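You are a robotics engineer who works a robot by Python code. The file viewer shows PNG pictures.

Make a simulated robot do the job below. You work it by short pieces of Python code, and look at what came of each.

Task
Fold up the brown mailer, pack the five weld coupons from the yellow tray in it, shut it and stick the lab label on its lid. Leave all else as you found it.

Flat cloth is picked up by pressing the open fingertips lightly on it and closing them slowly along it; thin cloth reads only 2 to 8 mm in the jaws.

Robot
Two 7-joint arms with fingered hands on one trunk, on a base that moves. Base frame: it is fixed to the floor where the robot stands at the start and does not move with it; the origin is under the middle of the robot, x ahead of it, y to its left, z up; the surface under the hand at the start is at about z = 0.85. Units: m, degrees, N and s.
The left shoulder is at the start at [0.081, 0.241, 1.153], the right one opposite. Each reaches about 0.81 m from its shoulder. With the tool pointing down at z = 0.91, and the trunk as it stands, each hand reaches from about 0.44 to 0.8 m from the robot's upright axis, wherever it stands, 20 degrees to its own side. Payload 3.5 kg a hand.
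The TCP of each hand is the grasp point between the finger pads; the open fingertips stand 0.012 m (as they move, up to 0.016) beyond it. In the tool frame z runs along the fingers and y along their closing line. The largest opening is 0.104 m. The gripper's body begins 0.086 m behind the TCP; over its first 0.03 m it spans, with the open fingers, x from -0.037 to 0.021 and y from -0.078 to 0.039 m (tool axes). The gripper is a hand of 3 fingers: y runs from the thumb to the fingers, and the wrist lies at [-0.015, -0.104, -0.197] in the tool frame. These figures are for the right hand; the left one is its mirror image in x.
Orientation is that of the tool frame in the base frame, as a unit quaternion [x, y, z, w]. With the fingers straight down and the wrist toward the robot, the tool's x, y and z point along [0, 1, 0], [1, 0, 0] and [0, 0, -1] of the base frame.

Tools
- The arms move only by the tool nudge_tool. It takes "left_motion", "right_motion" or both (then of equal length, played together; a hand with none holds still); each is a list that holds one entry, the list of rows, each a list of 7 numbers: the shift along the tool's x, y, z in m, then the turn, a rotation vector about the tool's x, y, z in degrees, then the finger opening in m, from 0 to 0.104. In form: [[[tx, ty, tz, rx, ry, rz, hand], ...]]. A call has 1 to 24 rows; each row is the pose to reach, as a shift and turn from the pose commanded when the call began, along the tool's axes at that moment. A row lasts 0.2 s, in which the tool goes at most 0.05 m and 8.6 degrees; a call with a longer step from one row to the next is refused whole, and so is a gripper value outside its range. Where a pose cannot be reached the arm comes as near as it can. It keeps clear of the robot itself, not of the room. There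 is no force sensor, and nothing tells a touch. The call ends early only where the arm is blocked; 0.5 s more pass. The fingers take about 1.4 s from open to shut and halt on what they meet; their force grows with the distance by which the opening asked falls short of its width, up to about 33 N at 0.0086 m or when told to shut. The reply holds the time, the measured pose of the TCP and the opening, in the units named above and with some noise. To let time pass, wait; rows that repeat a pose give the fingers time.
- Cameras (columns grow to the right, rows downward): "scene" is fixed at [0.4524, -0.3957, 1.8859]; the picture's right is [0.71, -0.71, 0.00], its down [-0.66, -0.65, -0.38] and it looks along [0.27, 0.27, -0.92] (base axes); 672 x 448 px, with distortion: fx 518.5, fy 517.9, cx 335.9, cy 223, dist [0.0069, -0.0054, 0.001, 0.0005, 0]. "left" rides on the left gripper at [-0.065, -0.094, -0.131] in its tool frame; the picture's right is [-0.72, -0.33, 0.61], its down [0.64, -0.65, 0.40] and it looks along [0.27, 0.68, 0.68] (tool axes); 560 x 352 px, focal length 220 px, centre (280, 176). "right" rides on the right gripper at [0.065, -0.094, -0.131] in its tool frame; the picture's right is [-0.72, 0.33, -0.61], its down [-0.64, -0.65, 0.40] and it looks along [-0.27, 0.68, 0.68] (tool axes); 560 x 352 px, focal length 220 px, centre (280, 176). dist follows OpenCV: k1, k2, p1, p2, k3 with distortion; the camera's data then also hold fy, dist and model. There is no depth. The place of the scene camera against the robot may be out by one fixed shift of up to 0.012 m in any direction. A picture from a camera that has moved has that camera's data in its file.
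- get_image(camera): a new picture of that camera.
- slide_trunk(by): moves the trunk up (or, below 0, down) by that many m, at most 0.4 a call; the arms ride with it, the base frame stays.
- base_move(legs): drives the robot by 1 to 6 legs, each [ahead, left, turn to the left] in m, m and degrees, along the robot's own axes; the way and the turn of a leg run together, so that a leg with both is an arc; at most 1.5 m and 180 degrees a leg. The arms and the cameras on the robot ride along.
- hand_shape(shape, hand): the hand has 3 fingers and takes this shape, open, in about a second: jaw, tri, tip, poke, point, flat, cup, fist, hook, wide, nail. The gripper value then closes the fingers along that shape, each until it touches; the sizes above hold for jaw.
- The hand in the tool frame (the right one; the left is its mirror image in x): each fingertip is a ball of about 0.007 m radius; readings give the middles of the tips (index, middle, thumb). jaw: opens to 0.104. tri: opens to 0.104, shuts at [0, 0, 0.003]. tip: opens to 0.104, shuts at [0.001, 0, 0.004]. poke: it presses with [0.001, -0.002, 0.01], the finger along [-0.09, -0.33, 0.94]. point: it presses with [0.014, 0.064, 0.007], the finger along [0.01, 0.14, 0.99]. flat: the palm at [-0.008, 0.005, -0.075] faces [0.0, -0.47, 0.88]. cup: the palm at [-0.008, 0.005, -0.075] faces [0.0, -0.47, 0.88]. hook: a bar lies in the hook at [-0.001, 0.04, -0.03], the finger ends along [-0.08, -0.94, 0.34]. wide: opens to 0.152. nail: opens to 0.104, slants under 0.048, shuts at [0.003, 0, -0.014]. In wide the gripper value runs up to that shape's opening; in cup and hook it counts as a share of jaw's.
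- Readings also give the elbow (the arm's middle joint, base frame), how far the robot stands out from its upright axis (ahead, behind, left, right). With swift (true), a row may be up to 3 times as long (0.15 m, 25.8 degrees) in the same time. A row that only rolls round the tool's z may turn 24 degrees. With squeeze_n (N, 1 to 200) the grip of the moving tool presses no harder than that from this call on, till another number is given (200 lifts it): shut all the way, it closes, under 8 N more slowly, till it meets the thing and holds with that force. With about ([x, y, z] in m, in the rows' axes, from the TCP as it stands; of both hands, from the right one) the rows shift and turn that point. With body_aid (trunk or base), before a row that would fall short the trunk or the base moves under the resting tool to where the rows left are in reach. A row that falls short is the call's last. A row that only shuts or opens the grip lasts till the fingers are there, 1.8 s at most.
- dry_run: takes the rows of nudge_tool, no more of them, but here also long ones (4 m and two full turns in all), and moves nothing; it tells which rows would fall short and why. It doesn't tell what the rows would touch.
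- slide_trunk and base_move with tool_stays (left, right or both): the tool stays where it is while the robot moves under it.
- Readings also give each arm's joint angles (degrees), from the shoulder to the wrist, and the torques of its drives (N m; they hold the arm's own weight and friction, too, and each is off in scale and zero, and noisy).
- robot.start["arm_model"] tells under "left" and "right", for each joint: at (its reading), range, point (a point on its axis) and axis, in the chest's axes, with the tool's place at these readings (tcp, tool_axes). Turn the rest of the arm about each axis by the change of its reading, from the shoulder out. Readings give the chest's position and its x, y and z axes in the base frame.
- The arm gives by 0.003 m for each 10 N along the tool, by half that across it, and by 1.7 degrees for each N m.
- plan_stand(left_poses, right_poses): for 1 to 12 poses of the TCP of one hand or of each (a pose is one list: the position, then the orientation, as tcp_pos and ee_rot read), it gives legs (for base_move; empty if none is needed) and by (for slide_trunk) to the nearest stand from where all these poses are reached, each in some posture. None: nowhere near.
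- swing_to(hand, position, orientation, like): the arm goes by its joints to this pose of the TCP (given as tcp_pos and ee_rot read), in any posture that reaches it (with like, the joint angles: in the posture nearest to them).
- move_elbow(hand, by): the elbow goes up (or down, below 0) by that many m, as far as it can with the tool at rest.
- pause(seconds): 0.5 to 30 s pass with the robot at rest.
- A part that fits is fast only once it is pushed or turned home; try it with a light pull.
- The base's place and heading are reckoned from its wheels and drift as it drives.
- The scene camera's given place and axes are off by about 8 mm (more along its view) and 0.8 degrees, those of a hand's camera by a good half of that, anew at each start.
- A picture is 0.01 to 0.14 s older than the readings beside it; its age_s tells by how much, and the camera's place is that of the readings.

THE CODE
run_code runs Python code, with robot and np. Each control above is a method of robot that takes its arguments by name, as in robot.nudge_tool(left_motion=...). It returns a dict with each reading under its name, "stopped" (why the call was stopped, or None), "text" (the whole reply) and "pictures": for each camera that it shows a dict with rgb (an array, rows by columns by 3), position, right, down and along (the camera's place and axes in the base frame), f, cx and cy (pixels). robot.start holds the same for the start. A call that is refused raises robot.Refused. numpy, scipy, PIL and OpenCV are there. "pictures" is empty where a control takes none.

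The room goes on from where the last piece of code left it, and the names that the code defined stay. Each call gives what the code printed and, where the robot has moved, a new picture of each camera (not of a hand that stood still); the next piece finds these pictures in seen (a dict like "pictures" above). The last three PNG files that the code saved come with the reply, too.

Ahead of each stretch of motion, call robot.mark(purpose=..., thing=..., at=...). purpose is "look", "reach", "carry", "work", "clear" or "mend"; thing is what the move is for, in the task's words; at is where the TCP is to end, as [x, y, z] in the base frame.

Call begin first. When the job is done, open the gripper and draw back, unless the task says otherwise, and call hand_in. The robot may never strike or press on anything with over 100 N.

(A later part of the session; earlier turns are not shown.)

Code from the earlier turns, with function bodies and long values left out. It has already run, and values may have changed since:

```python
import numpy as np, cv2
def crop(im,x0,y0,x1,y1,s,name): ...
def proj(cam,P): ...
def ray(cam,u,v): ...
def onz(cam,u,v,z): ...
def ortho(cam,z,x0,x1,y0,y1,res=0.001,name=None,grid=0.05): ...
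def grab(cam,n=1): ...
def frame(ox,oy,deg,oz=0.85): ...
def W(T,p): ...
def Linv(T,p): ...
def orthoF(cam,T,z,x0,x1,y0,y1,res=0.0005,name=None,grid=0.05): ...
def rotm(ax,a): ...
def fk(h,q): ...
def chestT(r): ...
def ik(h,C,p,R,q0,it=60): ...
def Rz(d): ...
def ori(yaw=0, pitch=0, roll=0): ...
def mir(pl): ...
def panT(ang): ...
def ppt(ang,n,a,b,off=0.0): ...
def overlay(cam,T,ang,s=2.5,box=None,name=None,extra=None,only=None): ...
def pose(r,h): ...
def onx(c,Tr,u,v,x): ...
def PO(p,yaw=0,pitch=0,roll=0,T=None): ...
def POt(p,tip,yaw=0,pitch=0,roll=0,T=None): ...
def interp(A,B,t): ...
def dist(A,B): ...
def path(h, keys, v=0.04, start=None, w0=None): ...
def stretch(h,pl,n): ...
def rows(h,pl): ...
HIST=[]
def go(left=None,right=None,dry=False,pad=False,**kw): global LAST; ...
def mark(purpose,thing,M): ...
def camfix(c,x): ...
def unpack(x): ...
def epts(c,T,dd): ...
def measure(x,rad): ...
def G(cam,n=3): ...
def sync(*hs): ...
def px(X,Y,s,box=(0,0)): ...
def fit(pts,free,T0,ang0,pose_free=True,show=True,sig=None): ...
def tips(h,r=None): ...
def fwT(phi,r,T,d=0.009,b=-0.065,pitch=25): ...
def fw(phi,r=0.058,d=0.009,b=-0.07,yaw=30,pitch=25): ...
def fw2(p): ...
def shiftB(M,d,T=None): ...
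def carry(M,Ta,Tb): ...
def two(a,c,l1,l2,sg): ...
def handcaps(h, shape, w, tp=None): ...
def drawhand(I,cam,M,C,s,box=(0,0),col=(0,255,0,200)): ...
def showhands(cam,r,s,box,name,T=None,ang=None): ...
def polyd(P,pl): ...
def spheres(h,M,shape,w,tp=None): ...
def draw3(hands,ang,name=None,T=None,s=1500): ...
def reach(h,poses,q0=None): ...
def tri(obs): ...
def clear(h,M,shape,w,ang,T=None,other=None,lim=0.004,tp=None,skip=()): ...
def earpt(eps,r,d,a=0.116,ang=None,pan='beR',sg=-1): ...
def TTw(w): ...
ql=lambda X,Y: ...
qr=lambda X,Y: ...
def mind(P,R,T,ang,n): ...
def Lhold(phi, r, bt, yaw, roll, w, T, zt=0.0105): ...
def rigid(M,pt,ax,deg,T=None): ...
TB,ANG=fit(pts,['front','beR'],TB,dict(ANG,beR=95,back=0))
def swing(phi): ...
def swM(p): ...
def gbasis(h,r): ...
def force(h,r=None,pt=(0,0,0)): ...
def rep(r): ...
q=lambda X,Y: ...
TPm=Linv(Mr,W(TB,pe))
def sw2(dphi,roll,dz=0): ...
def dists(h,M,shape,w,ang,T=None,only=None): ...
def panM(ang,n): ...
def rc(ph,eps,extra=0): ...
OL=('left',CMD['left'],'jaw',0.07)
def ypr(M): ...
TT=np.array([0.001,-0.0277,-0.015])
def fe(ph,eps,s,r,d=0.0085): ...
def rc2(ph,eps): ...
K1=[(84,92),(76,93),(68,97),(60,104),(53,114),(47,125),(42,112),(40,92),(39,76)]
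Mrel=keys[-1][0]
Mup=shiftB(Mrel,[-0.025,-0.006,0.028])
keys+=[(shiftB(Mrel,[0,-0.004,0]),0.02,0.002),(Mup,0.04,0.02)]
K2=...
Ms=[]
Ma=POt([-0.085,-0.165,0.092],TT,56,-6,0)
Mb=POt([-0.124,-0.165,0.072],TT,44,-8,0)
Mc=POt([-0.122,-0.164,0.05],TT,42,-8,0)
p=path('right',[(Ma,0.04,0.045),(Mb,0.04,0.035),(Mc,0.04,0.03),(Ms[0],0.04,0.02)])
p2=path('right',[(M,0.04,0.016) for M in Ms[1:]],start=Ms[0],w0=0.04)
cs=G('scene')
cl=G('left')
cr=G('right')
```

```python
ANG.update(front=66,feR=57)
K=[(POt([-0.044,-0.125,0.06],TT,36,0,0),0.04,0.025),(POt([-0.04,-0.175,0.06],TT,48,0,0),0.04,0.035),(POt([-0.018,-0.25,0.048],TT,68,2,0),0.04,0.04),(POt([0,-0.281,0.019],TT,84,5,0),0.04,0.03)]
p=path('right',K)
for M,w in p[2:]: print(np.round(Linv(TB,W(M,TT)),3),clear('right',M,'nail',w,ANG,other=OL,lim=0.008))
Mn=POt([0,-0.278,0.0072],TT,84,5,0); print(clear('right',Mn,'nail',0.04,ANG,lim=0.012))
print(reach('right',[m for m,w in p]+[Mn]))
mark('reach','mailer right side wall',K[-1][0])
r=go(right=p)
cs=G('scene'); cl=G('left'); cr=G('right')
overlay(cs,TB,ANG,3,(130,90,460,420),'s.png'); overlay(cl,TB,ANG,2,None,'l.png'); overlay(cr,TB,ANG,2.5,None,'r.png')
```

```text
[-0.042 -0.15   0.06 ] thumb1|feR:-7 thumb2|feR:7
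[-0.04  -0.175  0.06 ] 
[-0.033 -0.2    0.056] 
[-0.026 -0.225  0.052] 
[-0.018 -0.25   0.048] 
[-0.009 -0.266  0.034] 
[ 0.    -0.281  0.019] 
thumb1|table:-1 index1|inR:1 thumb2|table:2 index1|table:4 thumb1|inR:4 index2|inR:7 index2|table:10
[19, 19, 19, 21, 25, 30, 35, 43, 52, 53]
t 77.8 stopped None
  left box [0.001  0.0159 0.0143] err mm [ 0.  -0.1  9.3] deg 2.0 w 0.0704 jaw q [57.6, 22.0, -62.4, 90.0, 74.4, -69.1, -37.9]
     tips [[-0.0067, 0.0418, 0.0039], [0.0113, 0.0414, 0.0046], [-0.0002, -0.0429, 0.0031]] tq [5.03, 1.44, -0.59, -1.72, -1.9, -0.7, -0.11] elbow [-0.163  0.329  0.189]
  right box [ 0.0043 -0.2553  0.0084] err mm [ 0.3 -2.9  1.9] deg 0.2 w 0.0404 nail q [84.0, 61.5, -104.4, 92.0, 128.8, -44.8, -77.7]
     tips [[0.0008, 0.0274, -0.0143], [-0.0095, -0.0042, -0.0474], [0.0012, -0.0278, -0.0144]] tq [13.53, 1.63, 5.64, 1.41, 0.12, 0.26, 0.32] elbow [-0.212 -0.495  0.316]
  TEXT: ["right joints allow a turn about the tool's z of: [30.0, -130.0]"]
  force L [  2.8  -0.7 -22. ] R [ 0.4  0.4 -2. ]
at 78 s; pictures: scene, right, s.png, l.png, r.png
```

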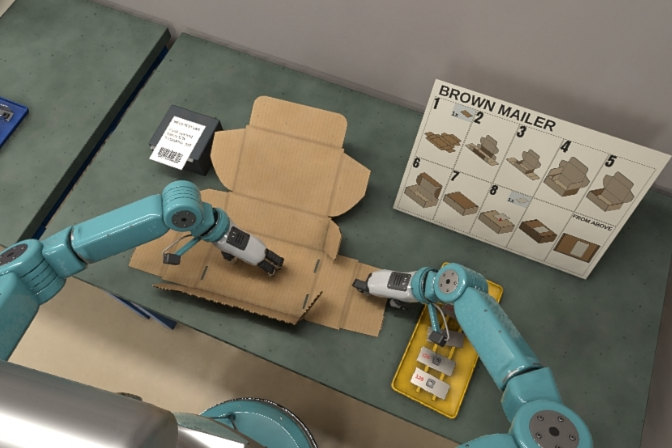

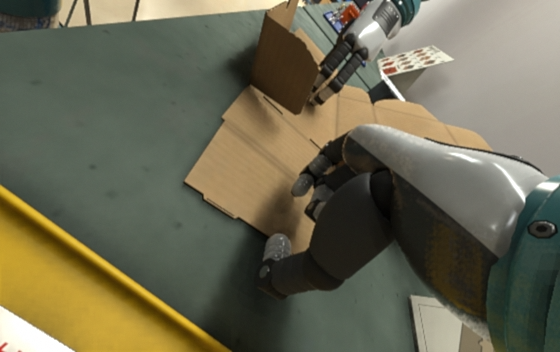

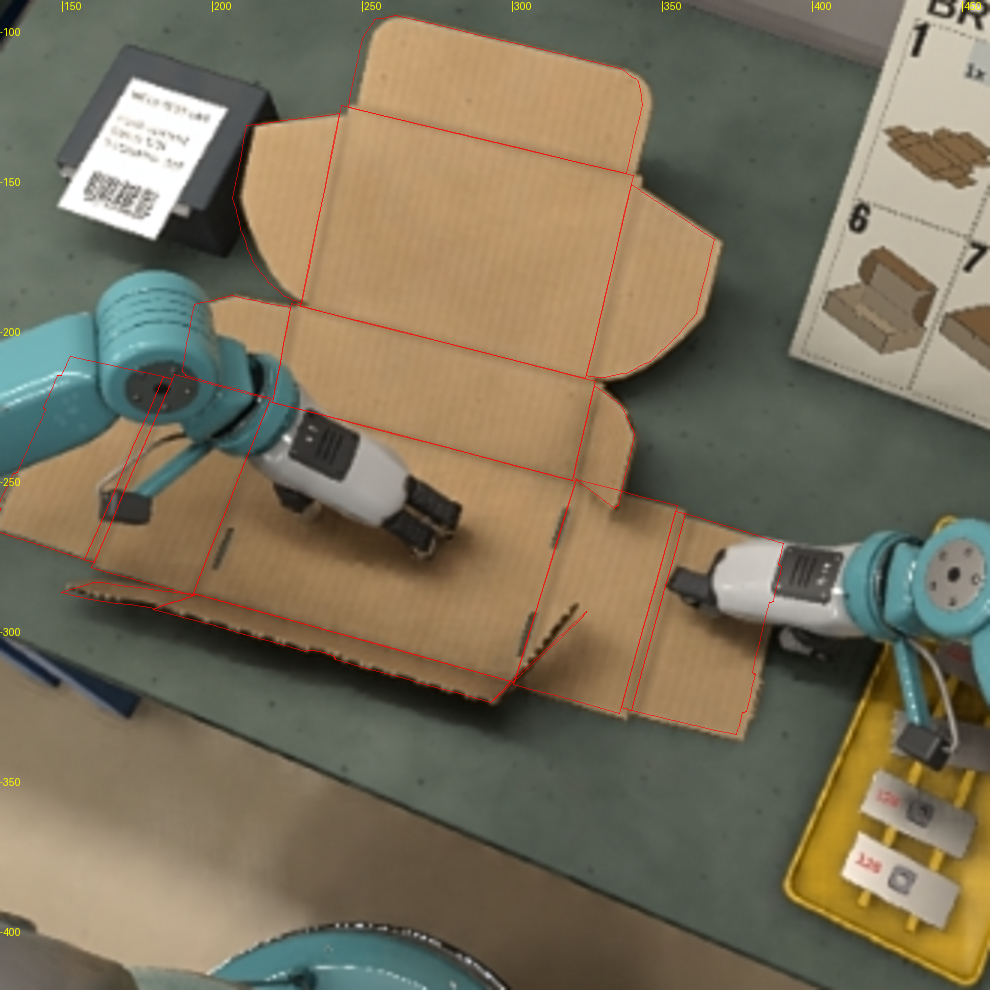

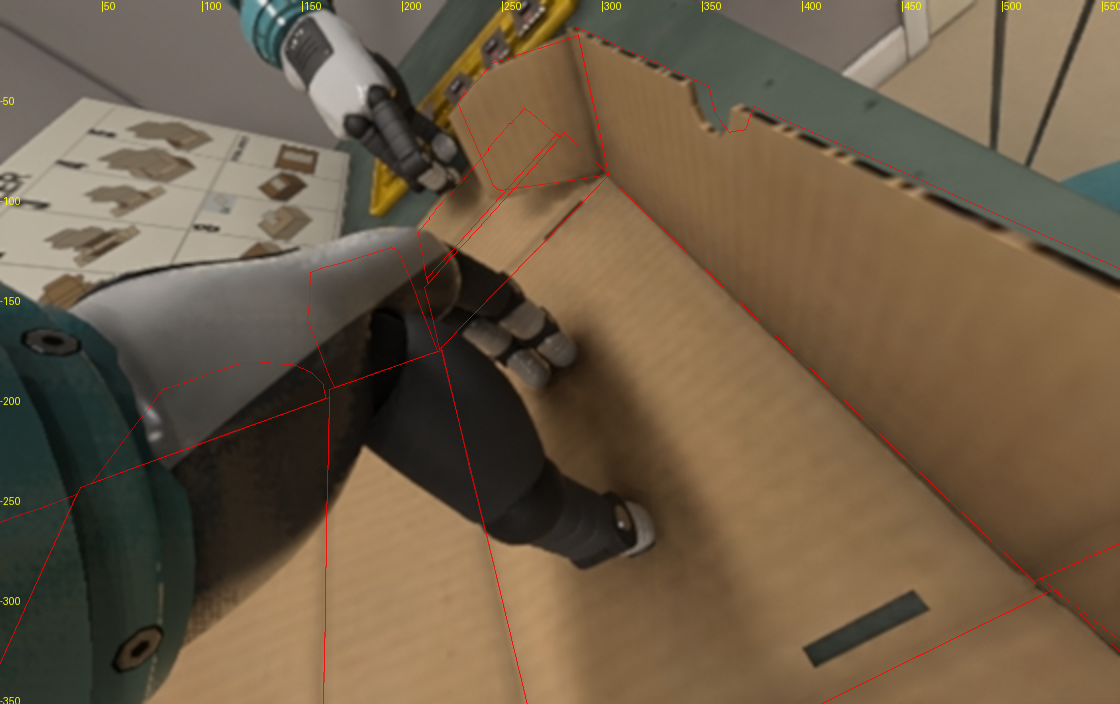

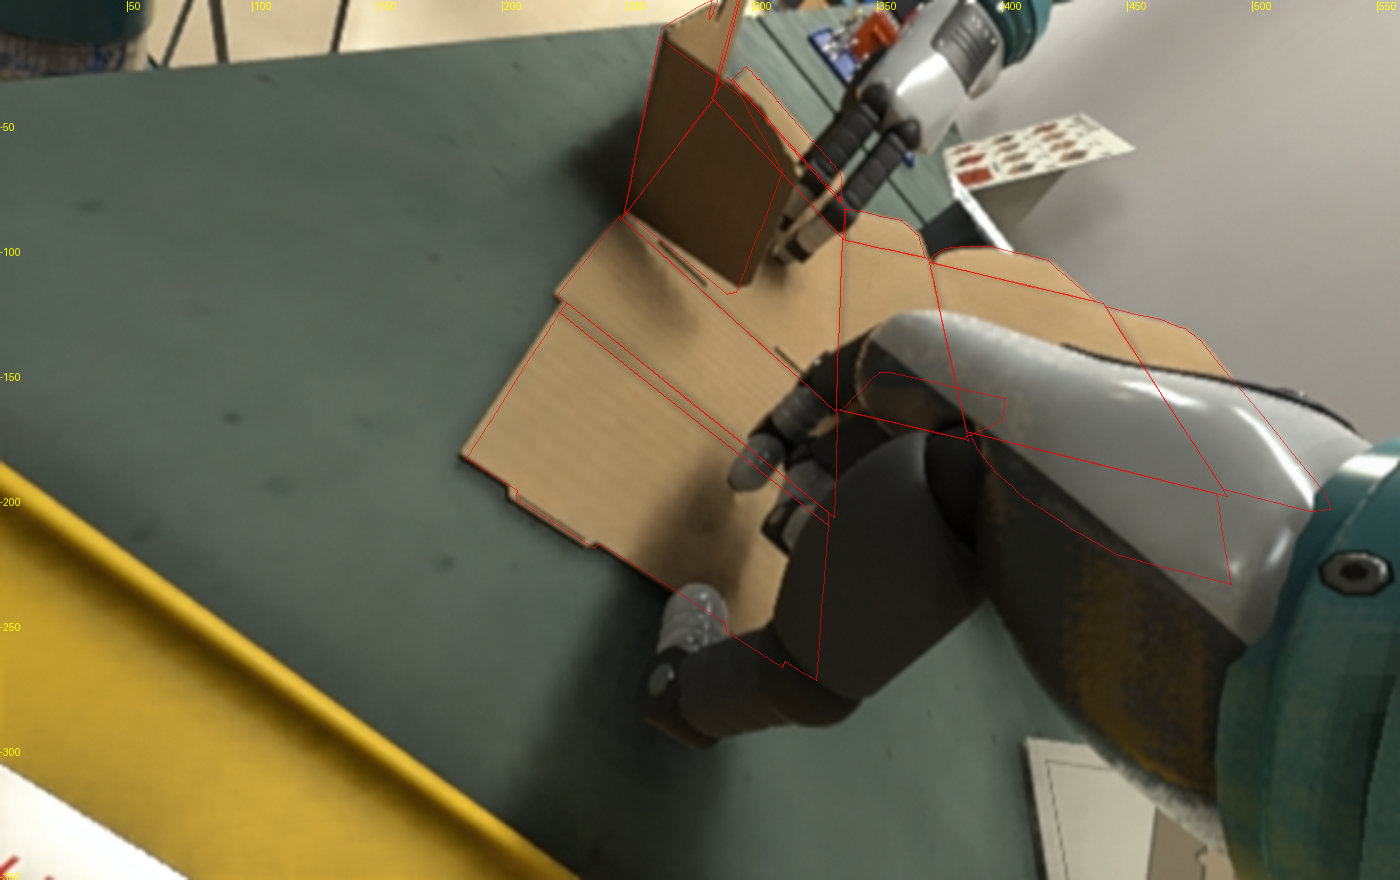

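```python
ANG.update(front=68,feR=62)
def edgeR(th,out=0.004,up=0.0056):
    t=np.radians(th); return [0,-0.1145-0.1515*np.cos(t)-out,0.00125+0.1515*np.sin(t)+up]
def PT(p,yaw=84,pitch=5): return POt(p,TT,yaw,pitch,0)
K=[(PT([0,-0.278,0.007]),0.04,0.007),(PT([0,-0.2695,0.0068]),0.04,0.0045),(PT([0,-0.2693,0.0068]),0.04,0.004),(PT(edgeR(2,0.0035)),0.04,0.006)]+[(PT(edgeR(t,0.0032)),0.04,0.015) for t in (6,11,16,21,27,33)]
p=path('right',K); print(len(p))
mark('work','mailer right side wall',K[-1][0])
r=go(right=p)
cs=G('scene'); cl=G('left'); cr=G('right')
A_=dict(ANG,outR=33)
overlay(cs,TB,A_,3,(130,90,460,420),'s.png'); overlay(cl,TB,A_,2,None,'l.png'); overlay(cr,TB,A_,2.5,None,'r.png')
```

```text
14
t 81.1 stopped None
  left box [0.0015 0.0159 0.0142] err mm [ 0.5 -0.1  9.2] deg 2.0 w 0.0699 jaw q [57.5, 22.0, -62.4, 90.0, 74.2, -68.9, -38.0]
     tips [[-0.0067, 0.0418, 0.0039], [0.0113, 0.0414, 0.0046], [-0.0002, -0.0429, 0.0031]] tq [5.12, 1.7, -0.43, -1.51, -1.64, -0.91, -0.13] elbow [-0.166  0.328  0.19 ]
  right box [ 0.0057 -0.2169  0.0767] err mm [ 1.7 -0.8 -0.2] deg 0.1 w 0.0404 nail q [95.3, 61.3, -106.6, 100.8, 124.4, -46.0, -63.0]
     tips [[0.0008, 0.0274, -0.0143], [-0.0095, -0.0042, -0.0474], [0.0018, -0.0284, -0.0152]] tq [12.99, -0.03, 6.42, 0.32, 0.25, 0.23, 0.21] elbow [-0.209 -0.493  0.348]
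  TEXT: ["right joints allow a turn about the tool's z of: [20.0, -140.0]"]
  force L [  1.8   0.3 -20.6] R [ 0.  -0.6 -1.3]
at 81 s; pictures: scene, right, s.png, l.png, r.png
```

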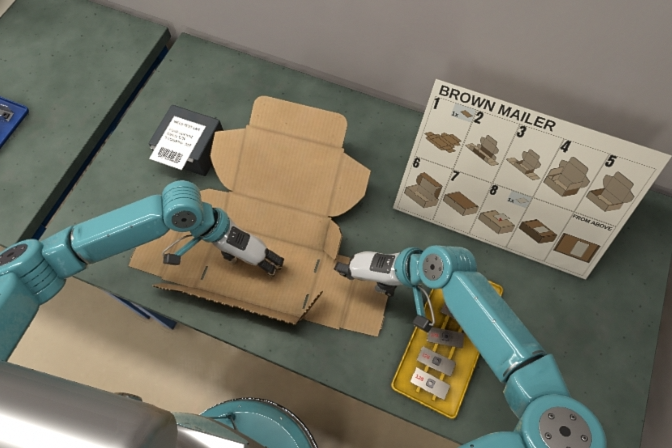

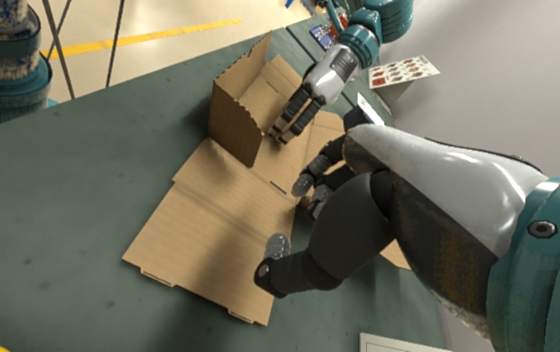

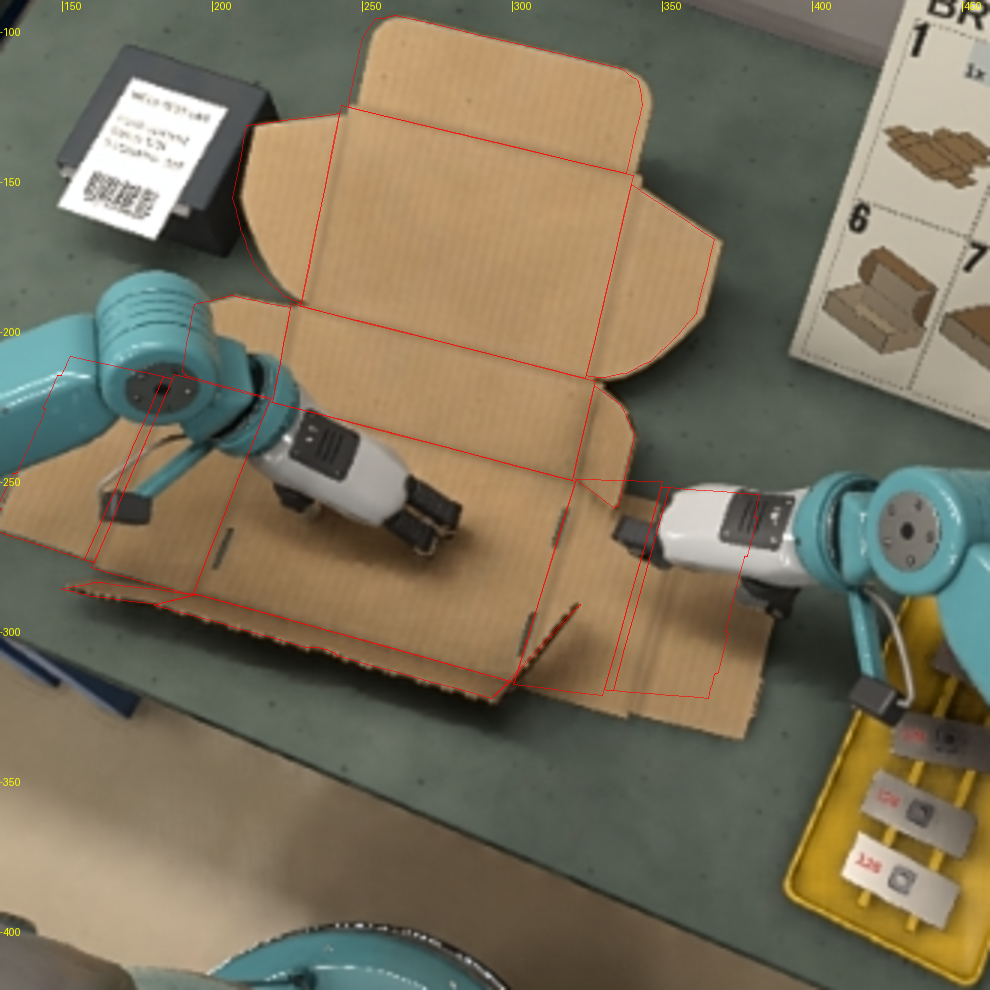

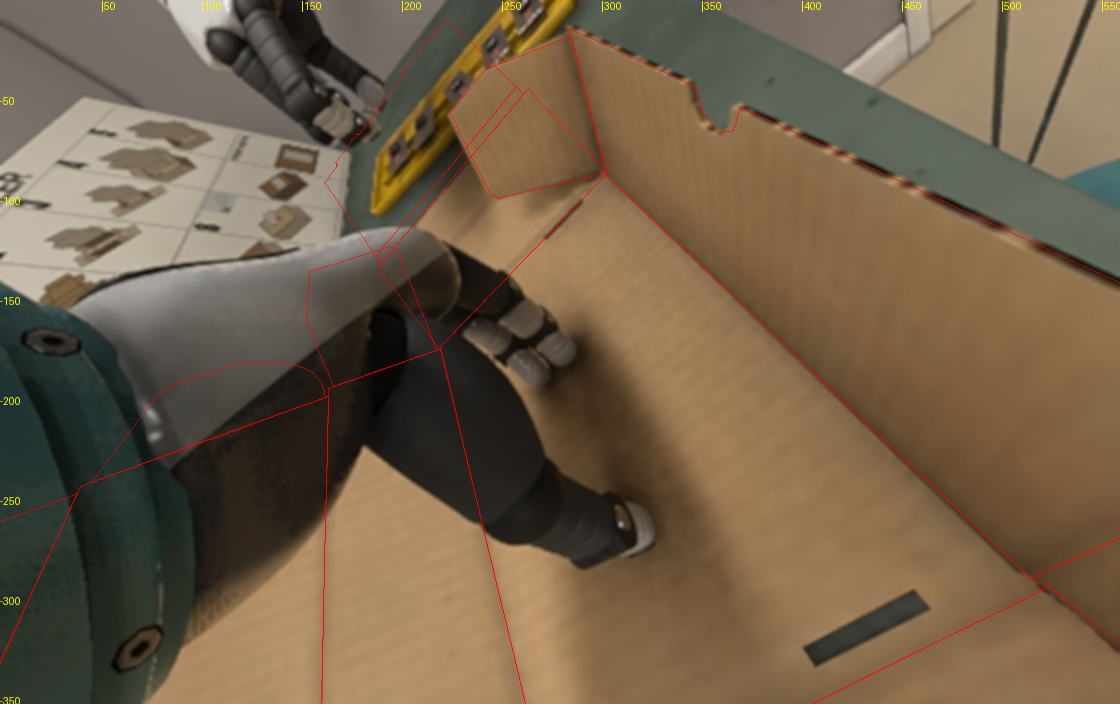

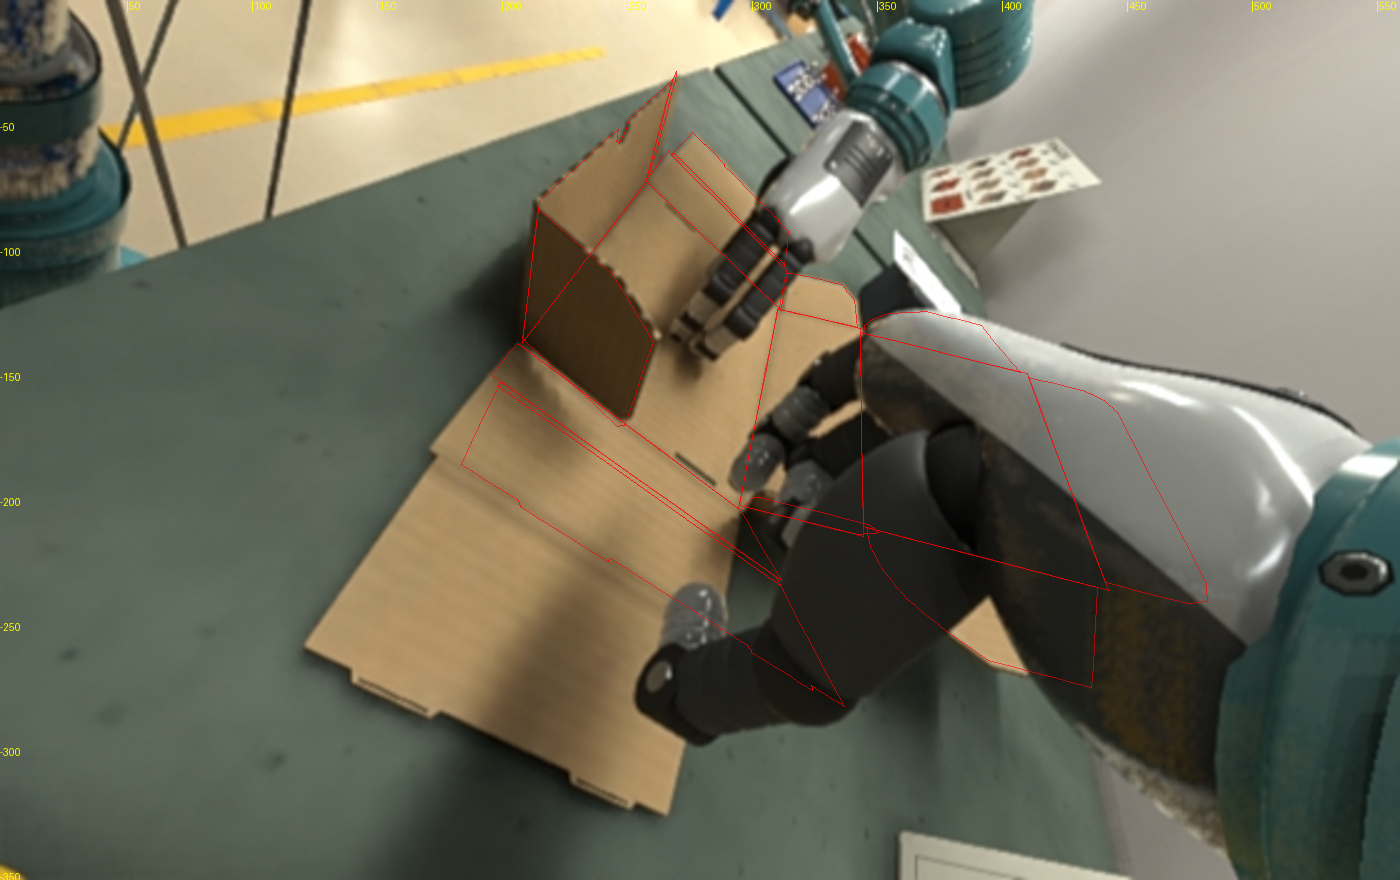

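```python
for i,r_ in enumerate(HIST):
    try:
        t=tips('right',r_)
        print(i,round(r_['clock'],1),r_['right_shape'],round(r_['right_gripper_width'],3),'thumb',np.round(t[2],4),'idx z',round(t[0][2],4),ypr(pose(r_,'right')),force('right',r_), np.round(r_['chest position'][2],4))
    except Exception as e: print(i,'err',e)
crop(cr['rgb'],100,180,340,340,6,'c.png')
```

```text
0 7.1 nail 0.038 thumb [-0.1974 -0.0227  0.0571] idx z 0.069 [10. 15. -0.] [-0.3 -0.1  0.9] 1.216
1 8.6 nail 0.04 thumb [-0.1997 -0.0197 -0.0065] idx z 0.0158 [10. 25.  0.] [-1.9 -0.7  1.5] 1.2157
2 11.6 nail 0.041 thumb [-0.0999 -0.0355  0.0615] idx z 0.0817 [10. 25.  0.] [ 5.7  1.1 -0.3] 1.2156
3 13.1 nail 0.04 thumb [-0.1364 -0.0262  0.0538] idx z 0.0758 [10. 25.  0.] [ 0.5 -0.  -0.1] 1.2158
4 15.0 nail 0.042 thumb [-0.1371 -0.0262  0.0533] idx z 0.0755 [10. 25.  0.] [-0.3 -0.   0.5] 1.2157
5 17.2 nail 0.041 thumb [-0.1998 -0.0328  0.0339] idx z 0.0552 [10. 25.  0.] [-0.3 -0.3 -0.1] 1.2156
6 18.6 nail 0.041 thumb [-0.2355 -0.0418  0.0323] idx z 0.0579 [30. 30. -0.] [ 1.5  0.6 -1. ] 1.2154
7 21.5 nail 0.041 thumb [-0.1293 -0.0715  0.0251] idx z 0.0507 [41. 30. -0.] [ 0.4 -0.   0.1] 1.2164
8 23.5 nail 0.041 thumb [-0.0445 -0.0685  0.0534] idx z 0.0715 [31. 22.  0.] [ 6.3  2.5 -3.3] 1.2163
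9 25.0 nail 0.041 thumb [-0.0992 -0.0704  0.0533] idx z 0.0738 [31. 23.  0.] [ 0.4  0.8 -0.3] 1.216
10 27.1 nail 0.042 thumb [-0.0264 -0.0679  0.0408] idx z 0.0533 [32. 16.  0.] [-0.5  0.2  0.5] 1.2163
11 30.3 nail 0.041 thumb [-0.1155 -0.0814  0.0484] idx z 0.0615 [29. 16.  0.] [-0.1  0.5 -0.3] 1.2152
12 31.3 nail 0.041 thumb [-0.1087 -0.0899  0.0408] idx z 0.0605 [33. 23. -0.] [ 0.5  1.  -0.7] 1.2146
13 34.2 nail 0.041 thumb [-0.0133 -0.0816  0.0431] idx z 0.0535 [34. 13.  0.] [ 3.7 -0.9 -6.8] 1.2144
14 40.0 nail 0.041 thumb [-0.0981 -0.0929  0.0342] idx z 0.0538 [35. 23. -0.] [-0.9 -0.2 -0.3] 1.2164
15 43.4 nail 0.041 thumb [ 0.15  -0.202  0.016] idx z 0.0193 [85.  5.  0.] [ 0.2 -0.4 -0. ] 1.2182
16 44.9 nail 0.042 thumb [ 0.1492 -0.1896  0.007 ] idx z 0.0099 [85.  5.  0.] [-0.7  1.6  0.5] 1.2163
17 45.8 nail 0.041 thumb [ 0.1479 -0.1891  0.0184] idx z 0.0221 [85.  5.  0.] [-2.   3.4  1.2] 1.2163
18 48.5 nail 0.041 thumb [ 0.1533 -0.1795  0.0093] idx z 0.0129 [86.  5. -0.] [-0.4 -0.7  0.5] 1.2163
19 51.6 nail 0.004 thumb [ 0.1445 -0.1215  0.0577] idx z 0.0557 [90. -0.  0.] [ 0.9 -0.9 -1.9] 1.2168
20 53.9 nail 0.004 thumb [ 0.0571 -0.1317  0.0521] idx z 0.0504 [96.  0. -7.] [-11.2   2.  -13. ] 1.216
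21 55.6 nail 0.002 thumb [ 0.1085 -0.1175  0.0516] idx z 0.0517 [91.  0. -7.] [ 5.1  1.7 -5.2] 1.2163
22 57.8 nail 0.0 thumb [ 0.0546 -0.1181  0.0614] idx z 0.0596 [ 89.  -2. -62.] [-7.6  1.7  2.2] 1.2164
23 60.8 nail 0.001 thumb [ 0.1121 -0.1164  0.0558] idx z 0.0552 [88.  0. -3.] [ 2.4 -0.8 -6.5] 1.2155
24 61.9 nail 0.0 thumb [ 0.1141 -0.1159  0.0558] idx z 0.0553 [89.  0. -3.] [-3.6 -1.4 -2.7] 1.2169
25 63.6 nail 0.0 thumb [ 0.0736 -0.1173  0.0685] idx z 0.0665 [ 89.  -0. -12.] [-12.4   0.7  -4.2] 1.2159
26 65.3 nail 0.0 thumb [ 0.0269 -0.1172  0.0542] idx z 0.0512 [ 89.  -0. -23.] [  1.2   1.5 -28.6] 1.2158
27 66.9 nail 0.0 thumb [ 0.0102 -0.1176  0.0286] idx z 0.025 [ 89.   0. -57.] [ 4.1  3.9 -6.6] 1.2154
28 70.6 nail 0.04 thumb [ 0.0333 -0.1574  0.0927] idx z 0.096 [94.  5. -5.] [ 0.2  0.1 -1.7] 1.2156
29 75.3 nail 0.04 thumb [-0.0494 -0.0883  0.0593] idx z 0.0583 [30. -0.  0.] [-0.4  4.  -1.6] 1.2159
30 77.8 nail 0.04 thumb [ 0.0001 -0.284   0.0203] idx z 0.0251 [84.  5.  0.] [ 0.4  0.4 -2. ] 1.2152
31 81.1 nail 0.04 thumb [ 0.0008 -0.2461  0.0894] idx z 0.0933 [84.  5.  0.] [ 0.  -0.6 -1.3] 1.2156
at 81 s; pictures: c.png
```

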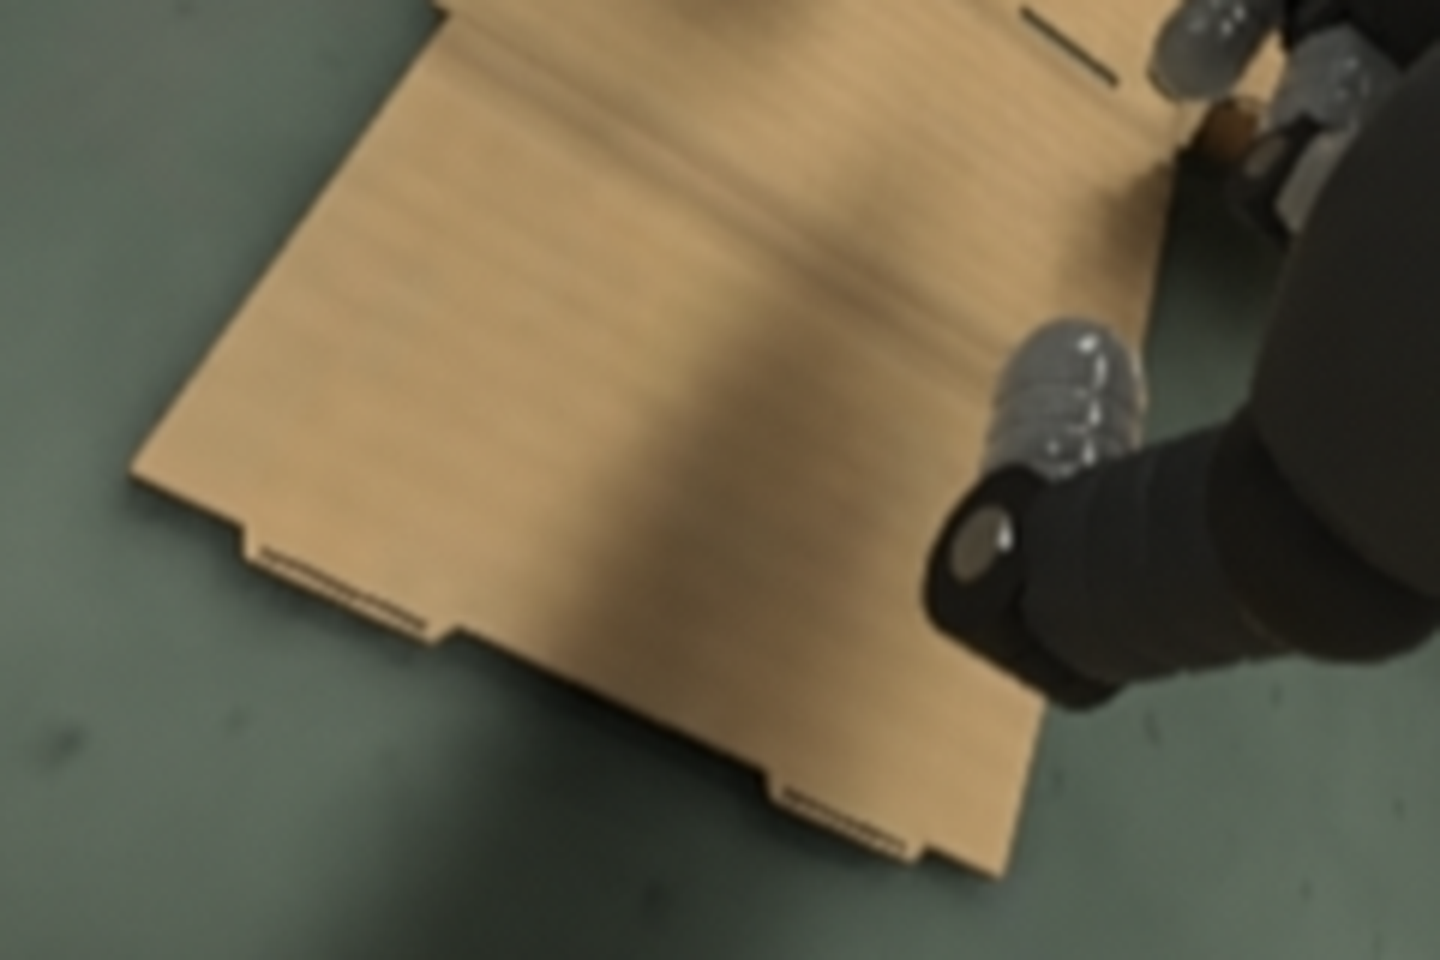

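```python
K=[(PT([0,-0.277,0.035]),0.04,0.035),(PT([0,-0.279,0.012]),0.04,0.025),(PT([0,-0.278,0.0062]),0.04,0.006),(PT([0,-0.2685,0.006]),0.04,0.005)]
p=path('right',K); print(len(p))
mark('mend','mailer right side wall',K[-1][0])
r=go(right=p)
print(np.round(tips('right'),4))
cs=G('scene'); cl=G('left'); cr=G('right')
overlay(cr,TB,ANG,7,(200,170,360,310),'r.png'); crop(cr['rgb'],200,170,360,310,7,'c.png')
```

```text
6
t 82.6 stopped None
  left box [0.0013 0.0149 0.0149] err mm [ 0.3 -1.1  9.9] deg 1.9 w 0.0694 jaw q [57.4, 22.0, -62.5, 89.8, 74.1, -68.8, -38.1]
     tips [[-0.0067, 0.0418, 0.0039], [0.0113, 0.0414, 0.0046], [-0.0002, -0.0429, 0.0031]] tq [4.76, 1.76, -0.58, -1.13, -1.53, -0.87, -0.08] elbow [-0.163  0.329  0.189]
  right box [ 0.004  -0.245  -0.0054] err mm [-0.  -5.2  1.1] deg 0.5 w 0.0403 nail q [83.2, 59.4, -106.1, 91.4, 128.6, -41.9, -77.5]
     tips [[0.0008, 0.0274, -0.0143], [-0.0095, -0.0042, -0.0474], [0.0011, -0.0282, -0.0152]] tq [11.2, -1.52, 4.87, 4.72, 0.69, 0.5, 0.46] elbow [-0.205 -0.488  0.31 ]
  TEXT: ["right joints allow a turn about the tool's z of: [20.0, -140.0]"]
  force L [  1.3  -0.2 -20.7] R [ 0.5  9.2 -7.9]
[[ 0.006  -0.2189  0.0111]
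 [ 0.0125 -0.2541  0.0415]
 [-0.0004 -0.2741  0.0074]]
at 83 s; pictures: scene, right, r.png, c.png
```

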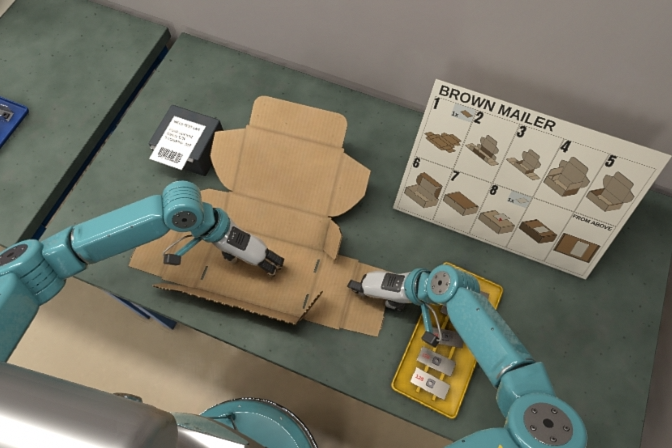

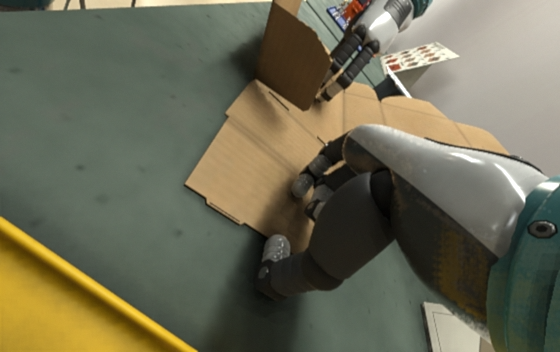

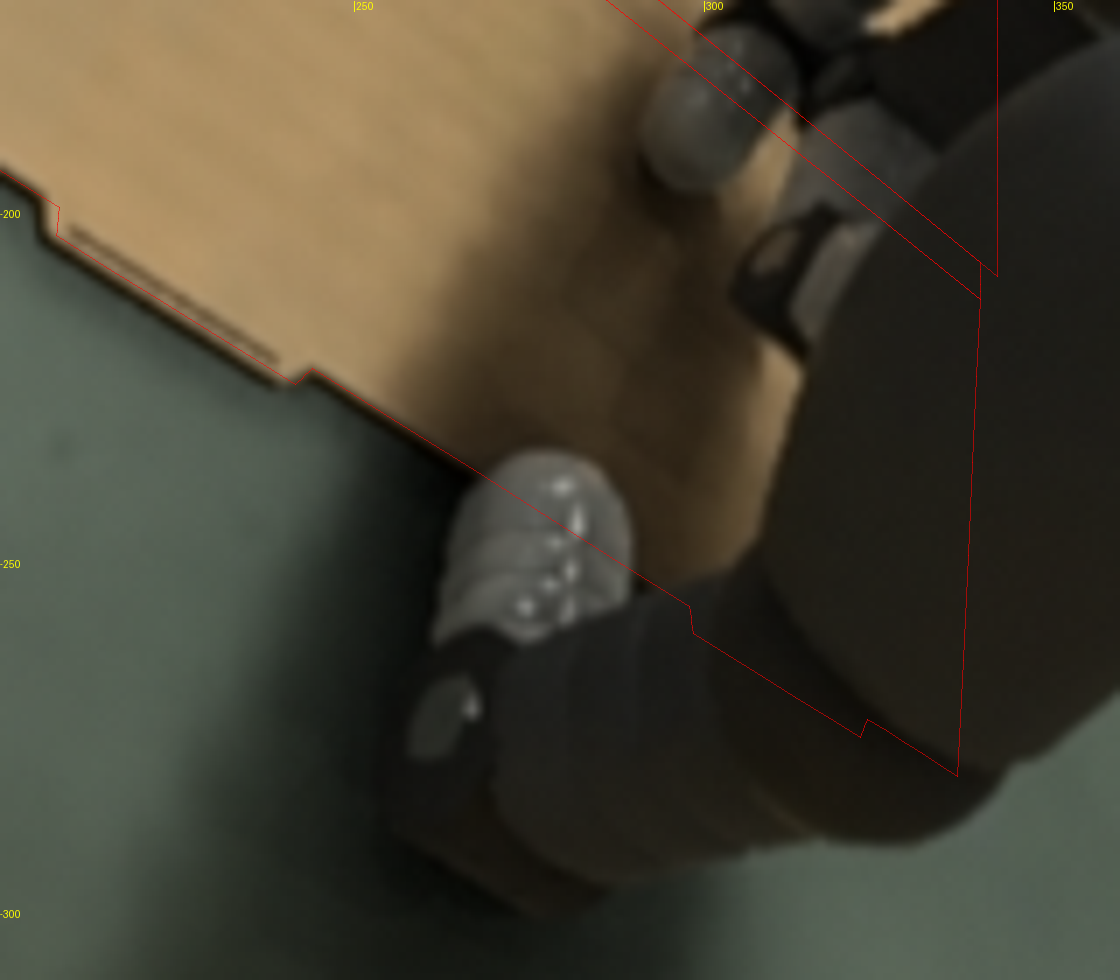

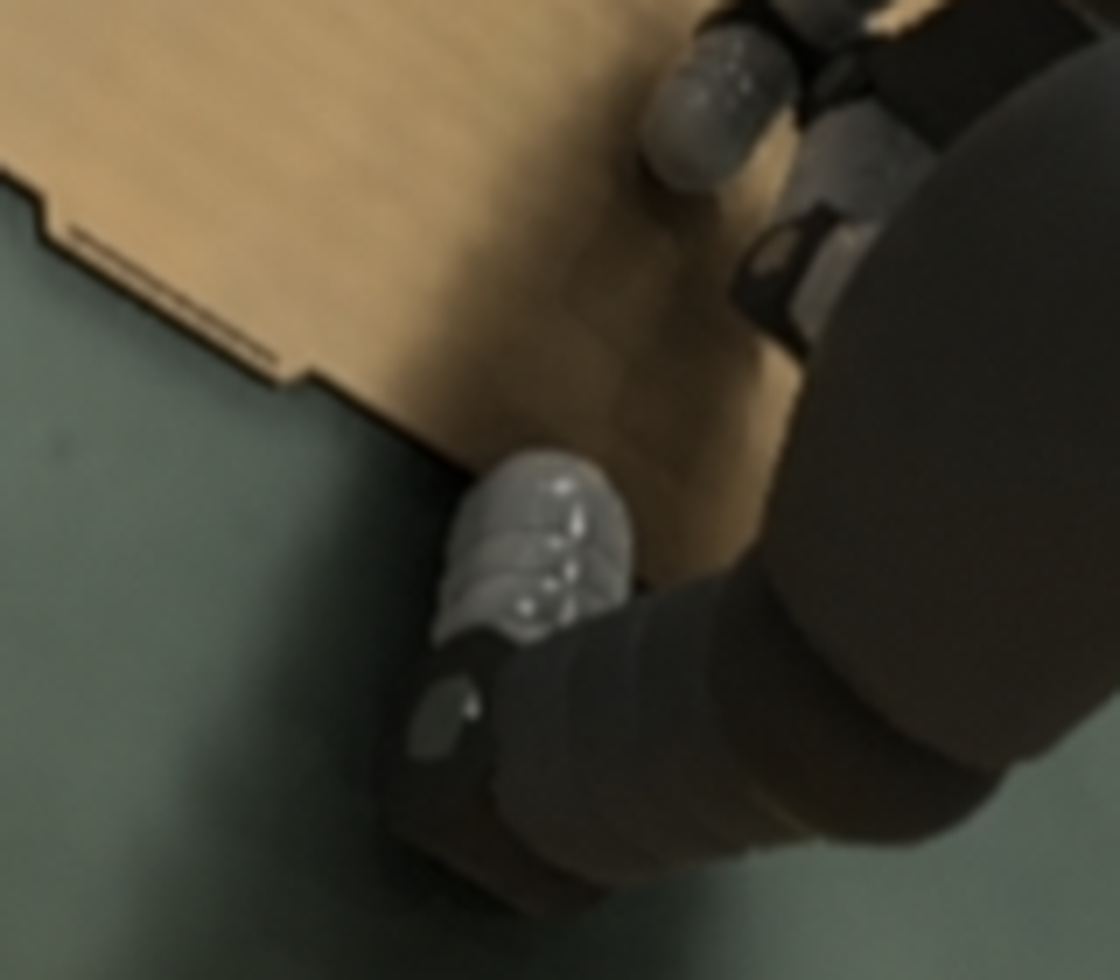

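```python
K=[(PT([0,-0.2685,0.0072]),0.04,0.004),(PT([0,-0.2685,0.0076]),0.04,0.004),(PT(edgeR(1.5,0.0025)),0.04,0.004),(PT(edgeR(6,0.0025)),0.04,0.006)]
p=path('right',K); print(len(p))
mark('work','mailer right side wall',PT(edgeR(33)))
r=go(right=p)
print(np.round(tips('right'),4))
cs=G('scene'); cl=G('left'); cr=G('right')
overlay(cr,TB,dict(ANG,outR=6),4,(130,70,400,310),'r.png'); crop(cr['rgb'],200,170,360,310,7,'c.png')
```

```text
5
t 84.0 stopped None
  left box [0.0012 0.0153 0.0149] err mm [ 0.2 -0.7  9.9] deg 1.9 w 0.0709 jaw q [57.5, 21.9, -62.4, 89.6, 74.4, -69.0, -38.2]
     tips [[-0.0067, 0.0418, 0.0039], [0.0113, 0.0414, 0.0046], [-0.0002, -0.0429, 0.0031]] tq [4.77, 0.87, -0.55, -1.45, -1.68, -0.72, -0.17] elbow [-0.163  0.329  0.189]
  right box [ 0.0036 -0.2434  0.01  ] err mm [-0.4 -4.4 -0.2] deg 0.4 w 0.0407 nail q [85.0, 60.4, -105.7, 93.3, 127.4, -43.1, -75.1]
     tips [[0.0008, 0.0274, -0.0143], [-0.0095, -0.0042, -0.0474], [0.0017, -0.029, -0.0137]] tq [12.77, -1.76, 6.86, 5.83, 1.38, 0.4, 0.54] elbow [-0.212 -0.493  0.322]
  TEXT: ["right joints allow a turn about the tool's z of: [20.0, -140.0]"]
  force L [  2.1  -1.  -21.6] R [-0.9  9.8 -1.5]
[[ 0.0056 -0.2174  0.0265]
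 [ 0.0122 -0.2525  0.0569]
 [-0.0013 -0.2731  0.0213]]
at 84 s; pictures: scene, right, r.png, c.png
```

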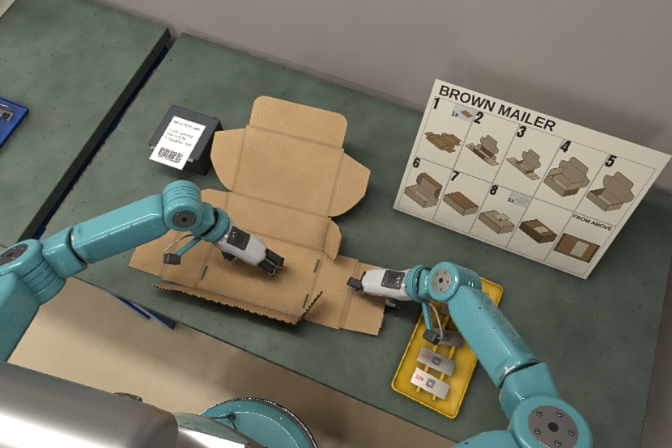

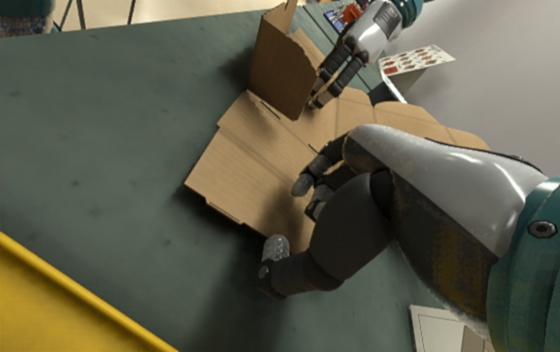

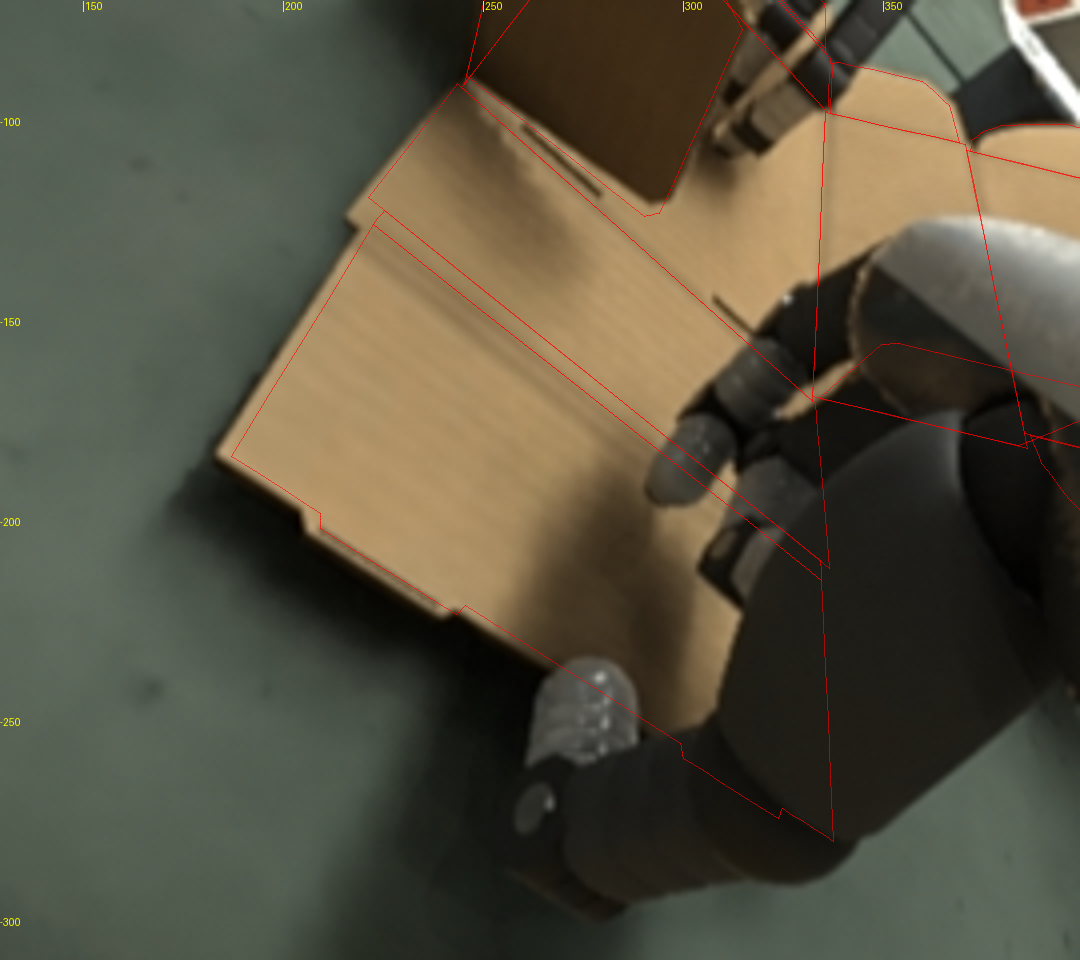

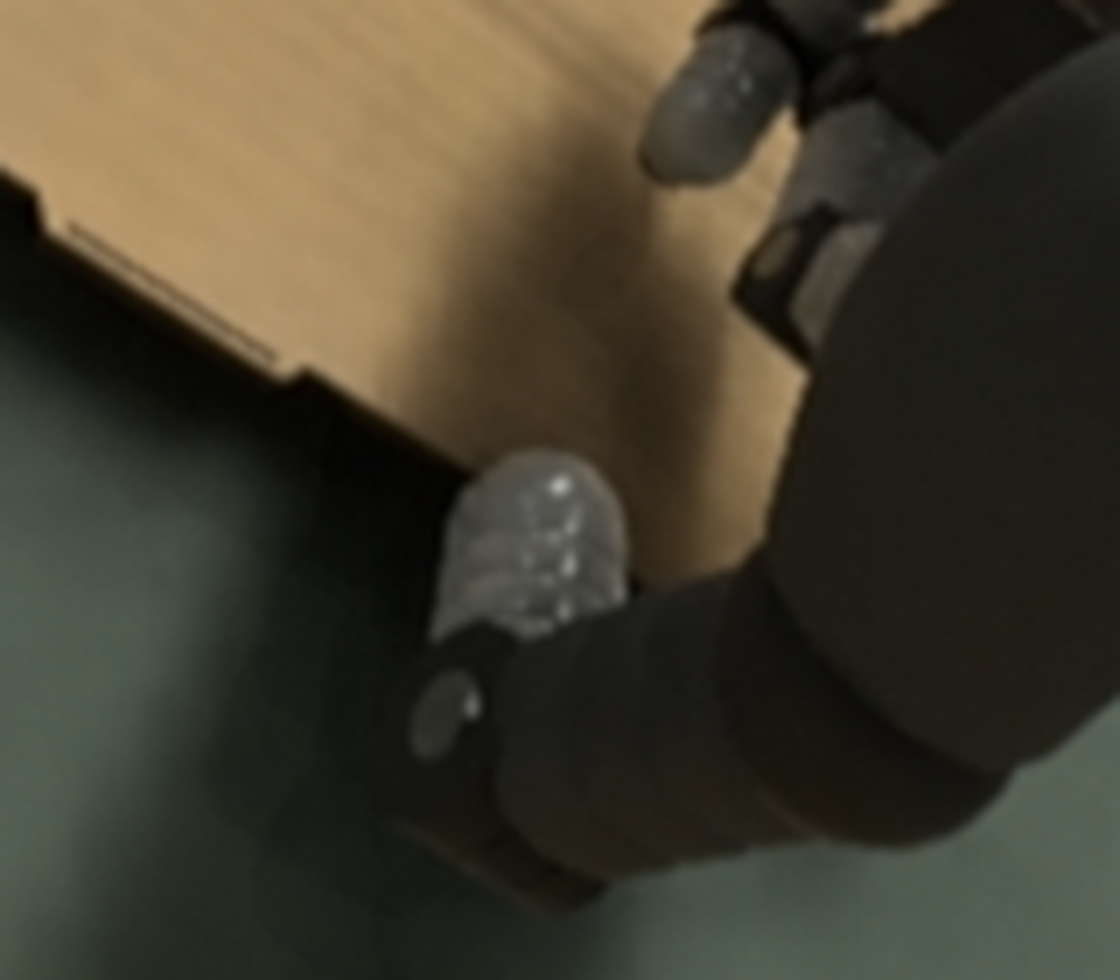

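```python
K=[(PT(edgeR(t,o)),0.04,0.016) for t,o in ((11,0.0022),(17,0.0018),(23,0.0012),(29,0.0006),(35,0.0))]
p=path('right',K); print(len(p))
mark('work','mailer right side wall',K[-1][0])
r=go(right=p)
print(np.round(tips('right'),4))
cs=G('scene'); cl=G('left'); cr=G('right')
A_=dict(ANG,outR=28,stR=7,inR=7)
overlay(cs,TB,A_,3,(130,90,460,420),'s.png'); overlay(cl,TB,A_,2,None,'l.png'); overlay(cr,TB,A_,2.5,None,'r.png')
```

```text
8
t 86.1 stopped None
  left box [0.0013 0.0146 0.0147] err mm [ 0.3 -1.4  9.7] deg 2.0 w 0.0716 jaw q [57.5, 21.9, -62.4, 89.7, 74.3, -68.9, -38.1]
     tips [[-0.0067, 0.0418, 0.0039], [0.0113, 0.0414, 0.0046], [-0.0002, -0.0429, 0.0031]] tq [4.95, 1.75, -0.67, -1.34, -1.61, -1.01, -0.11] elbow [-0.163  0.329  0.189]
  right box [ 0.0037 -0.2096  0.0807] err mm [-0.3  0.4 -0.5] deg 0.2 w 0.0401 nail q [95.5, 60.9, -106.3, 101.7, 123.5, -45.8, -61.2]
     tips [[0.0008, 0.0274, -0.0143], [-0.0095, -0.0042, -0.0474], [0.0012, -0.0283, -0.0156]] tq [13.03, 0.65, 6.26, 0.4, 0.26, 0.3, 0.22] elbow [-0.209 -0.492  0.352]
  TEXT: ["right joints allow a turn about the tool's z of: [20.0, -150.0]"]
  force L [  1.2   0.5 -20.7] R [ 0.3 -0.8 -1.3]
[[ 0.0057 -0.1836  0.0973]
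 [ 0.0123 -0.2188  0.1275]
 [-0.0007 -0.2388  0.0938]]
at 86 s; pictures: scene, right, s.png, l.png, r.png
```

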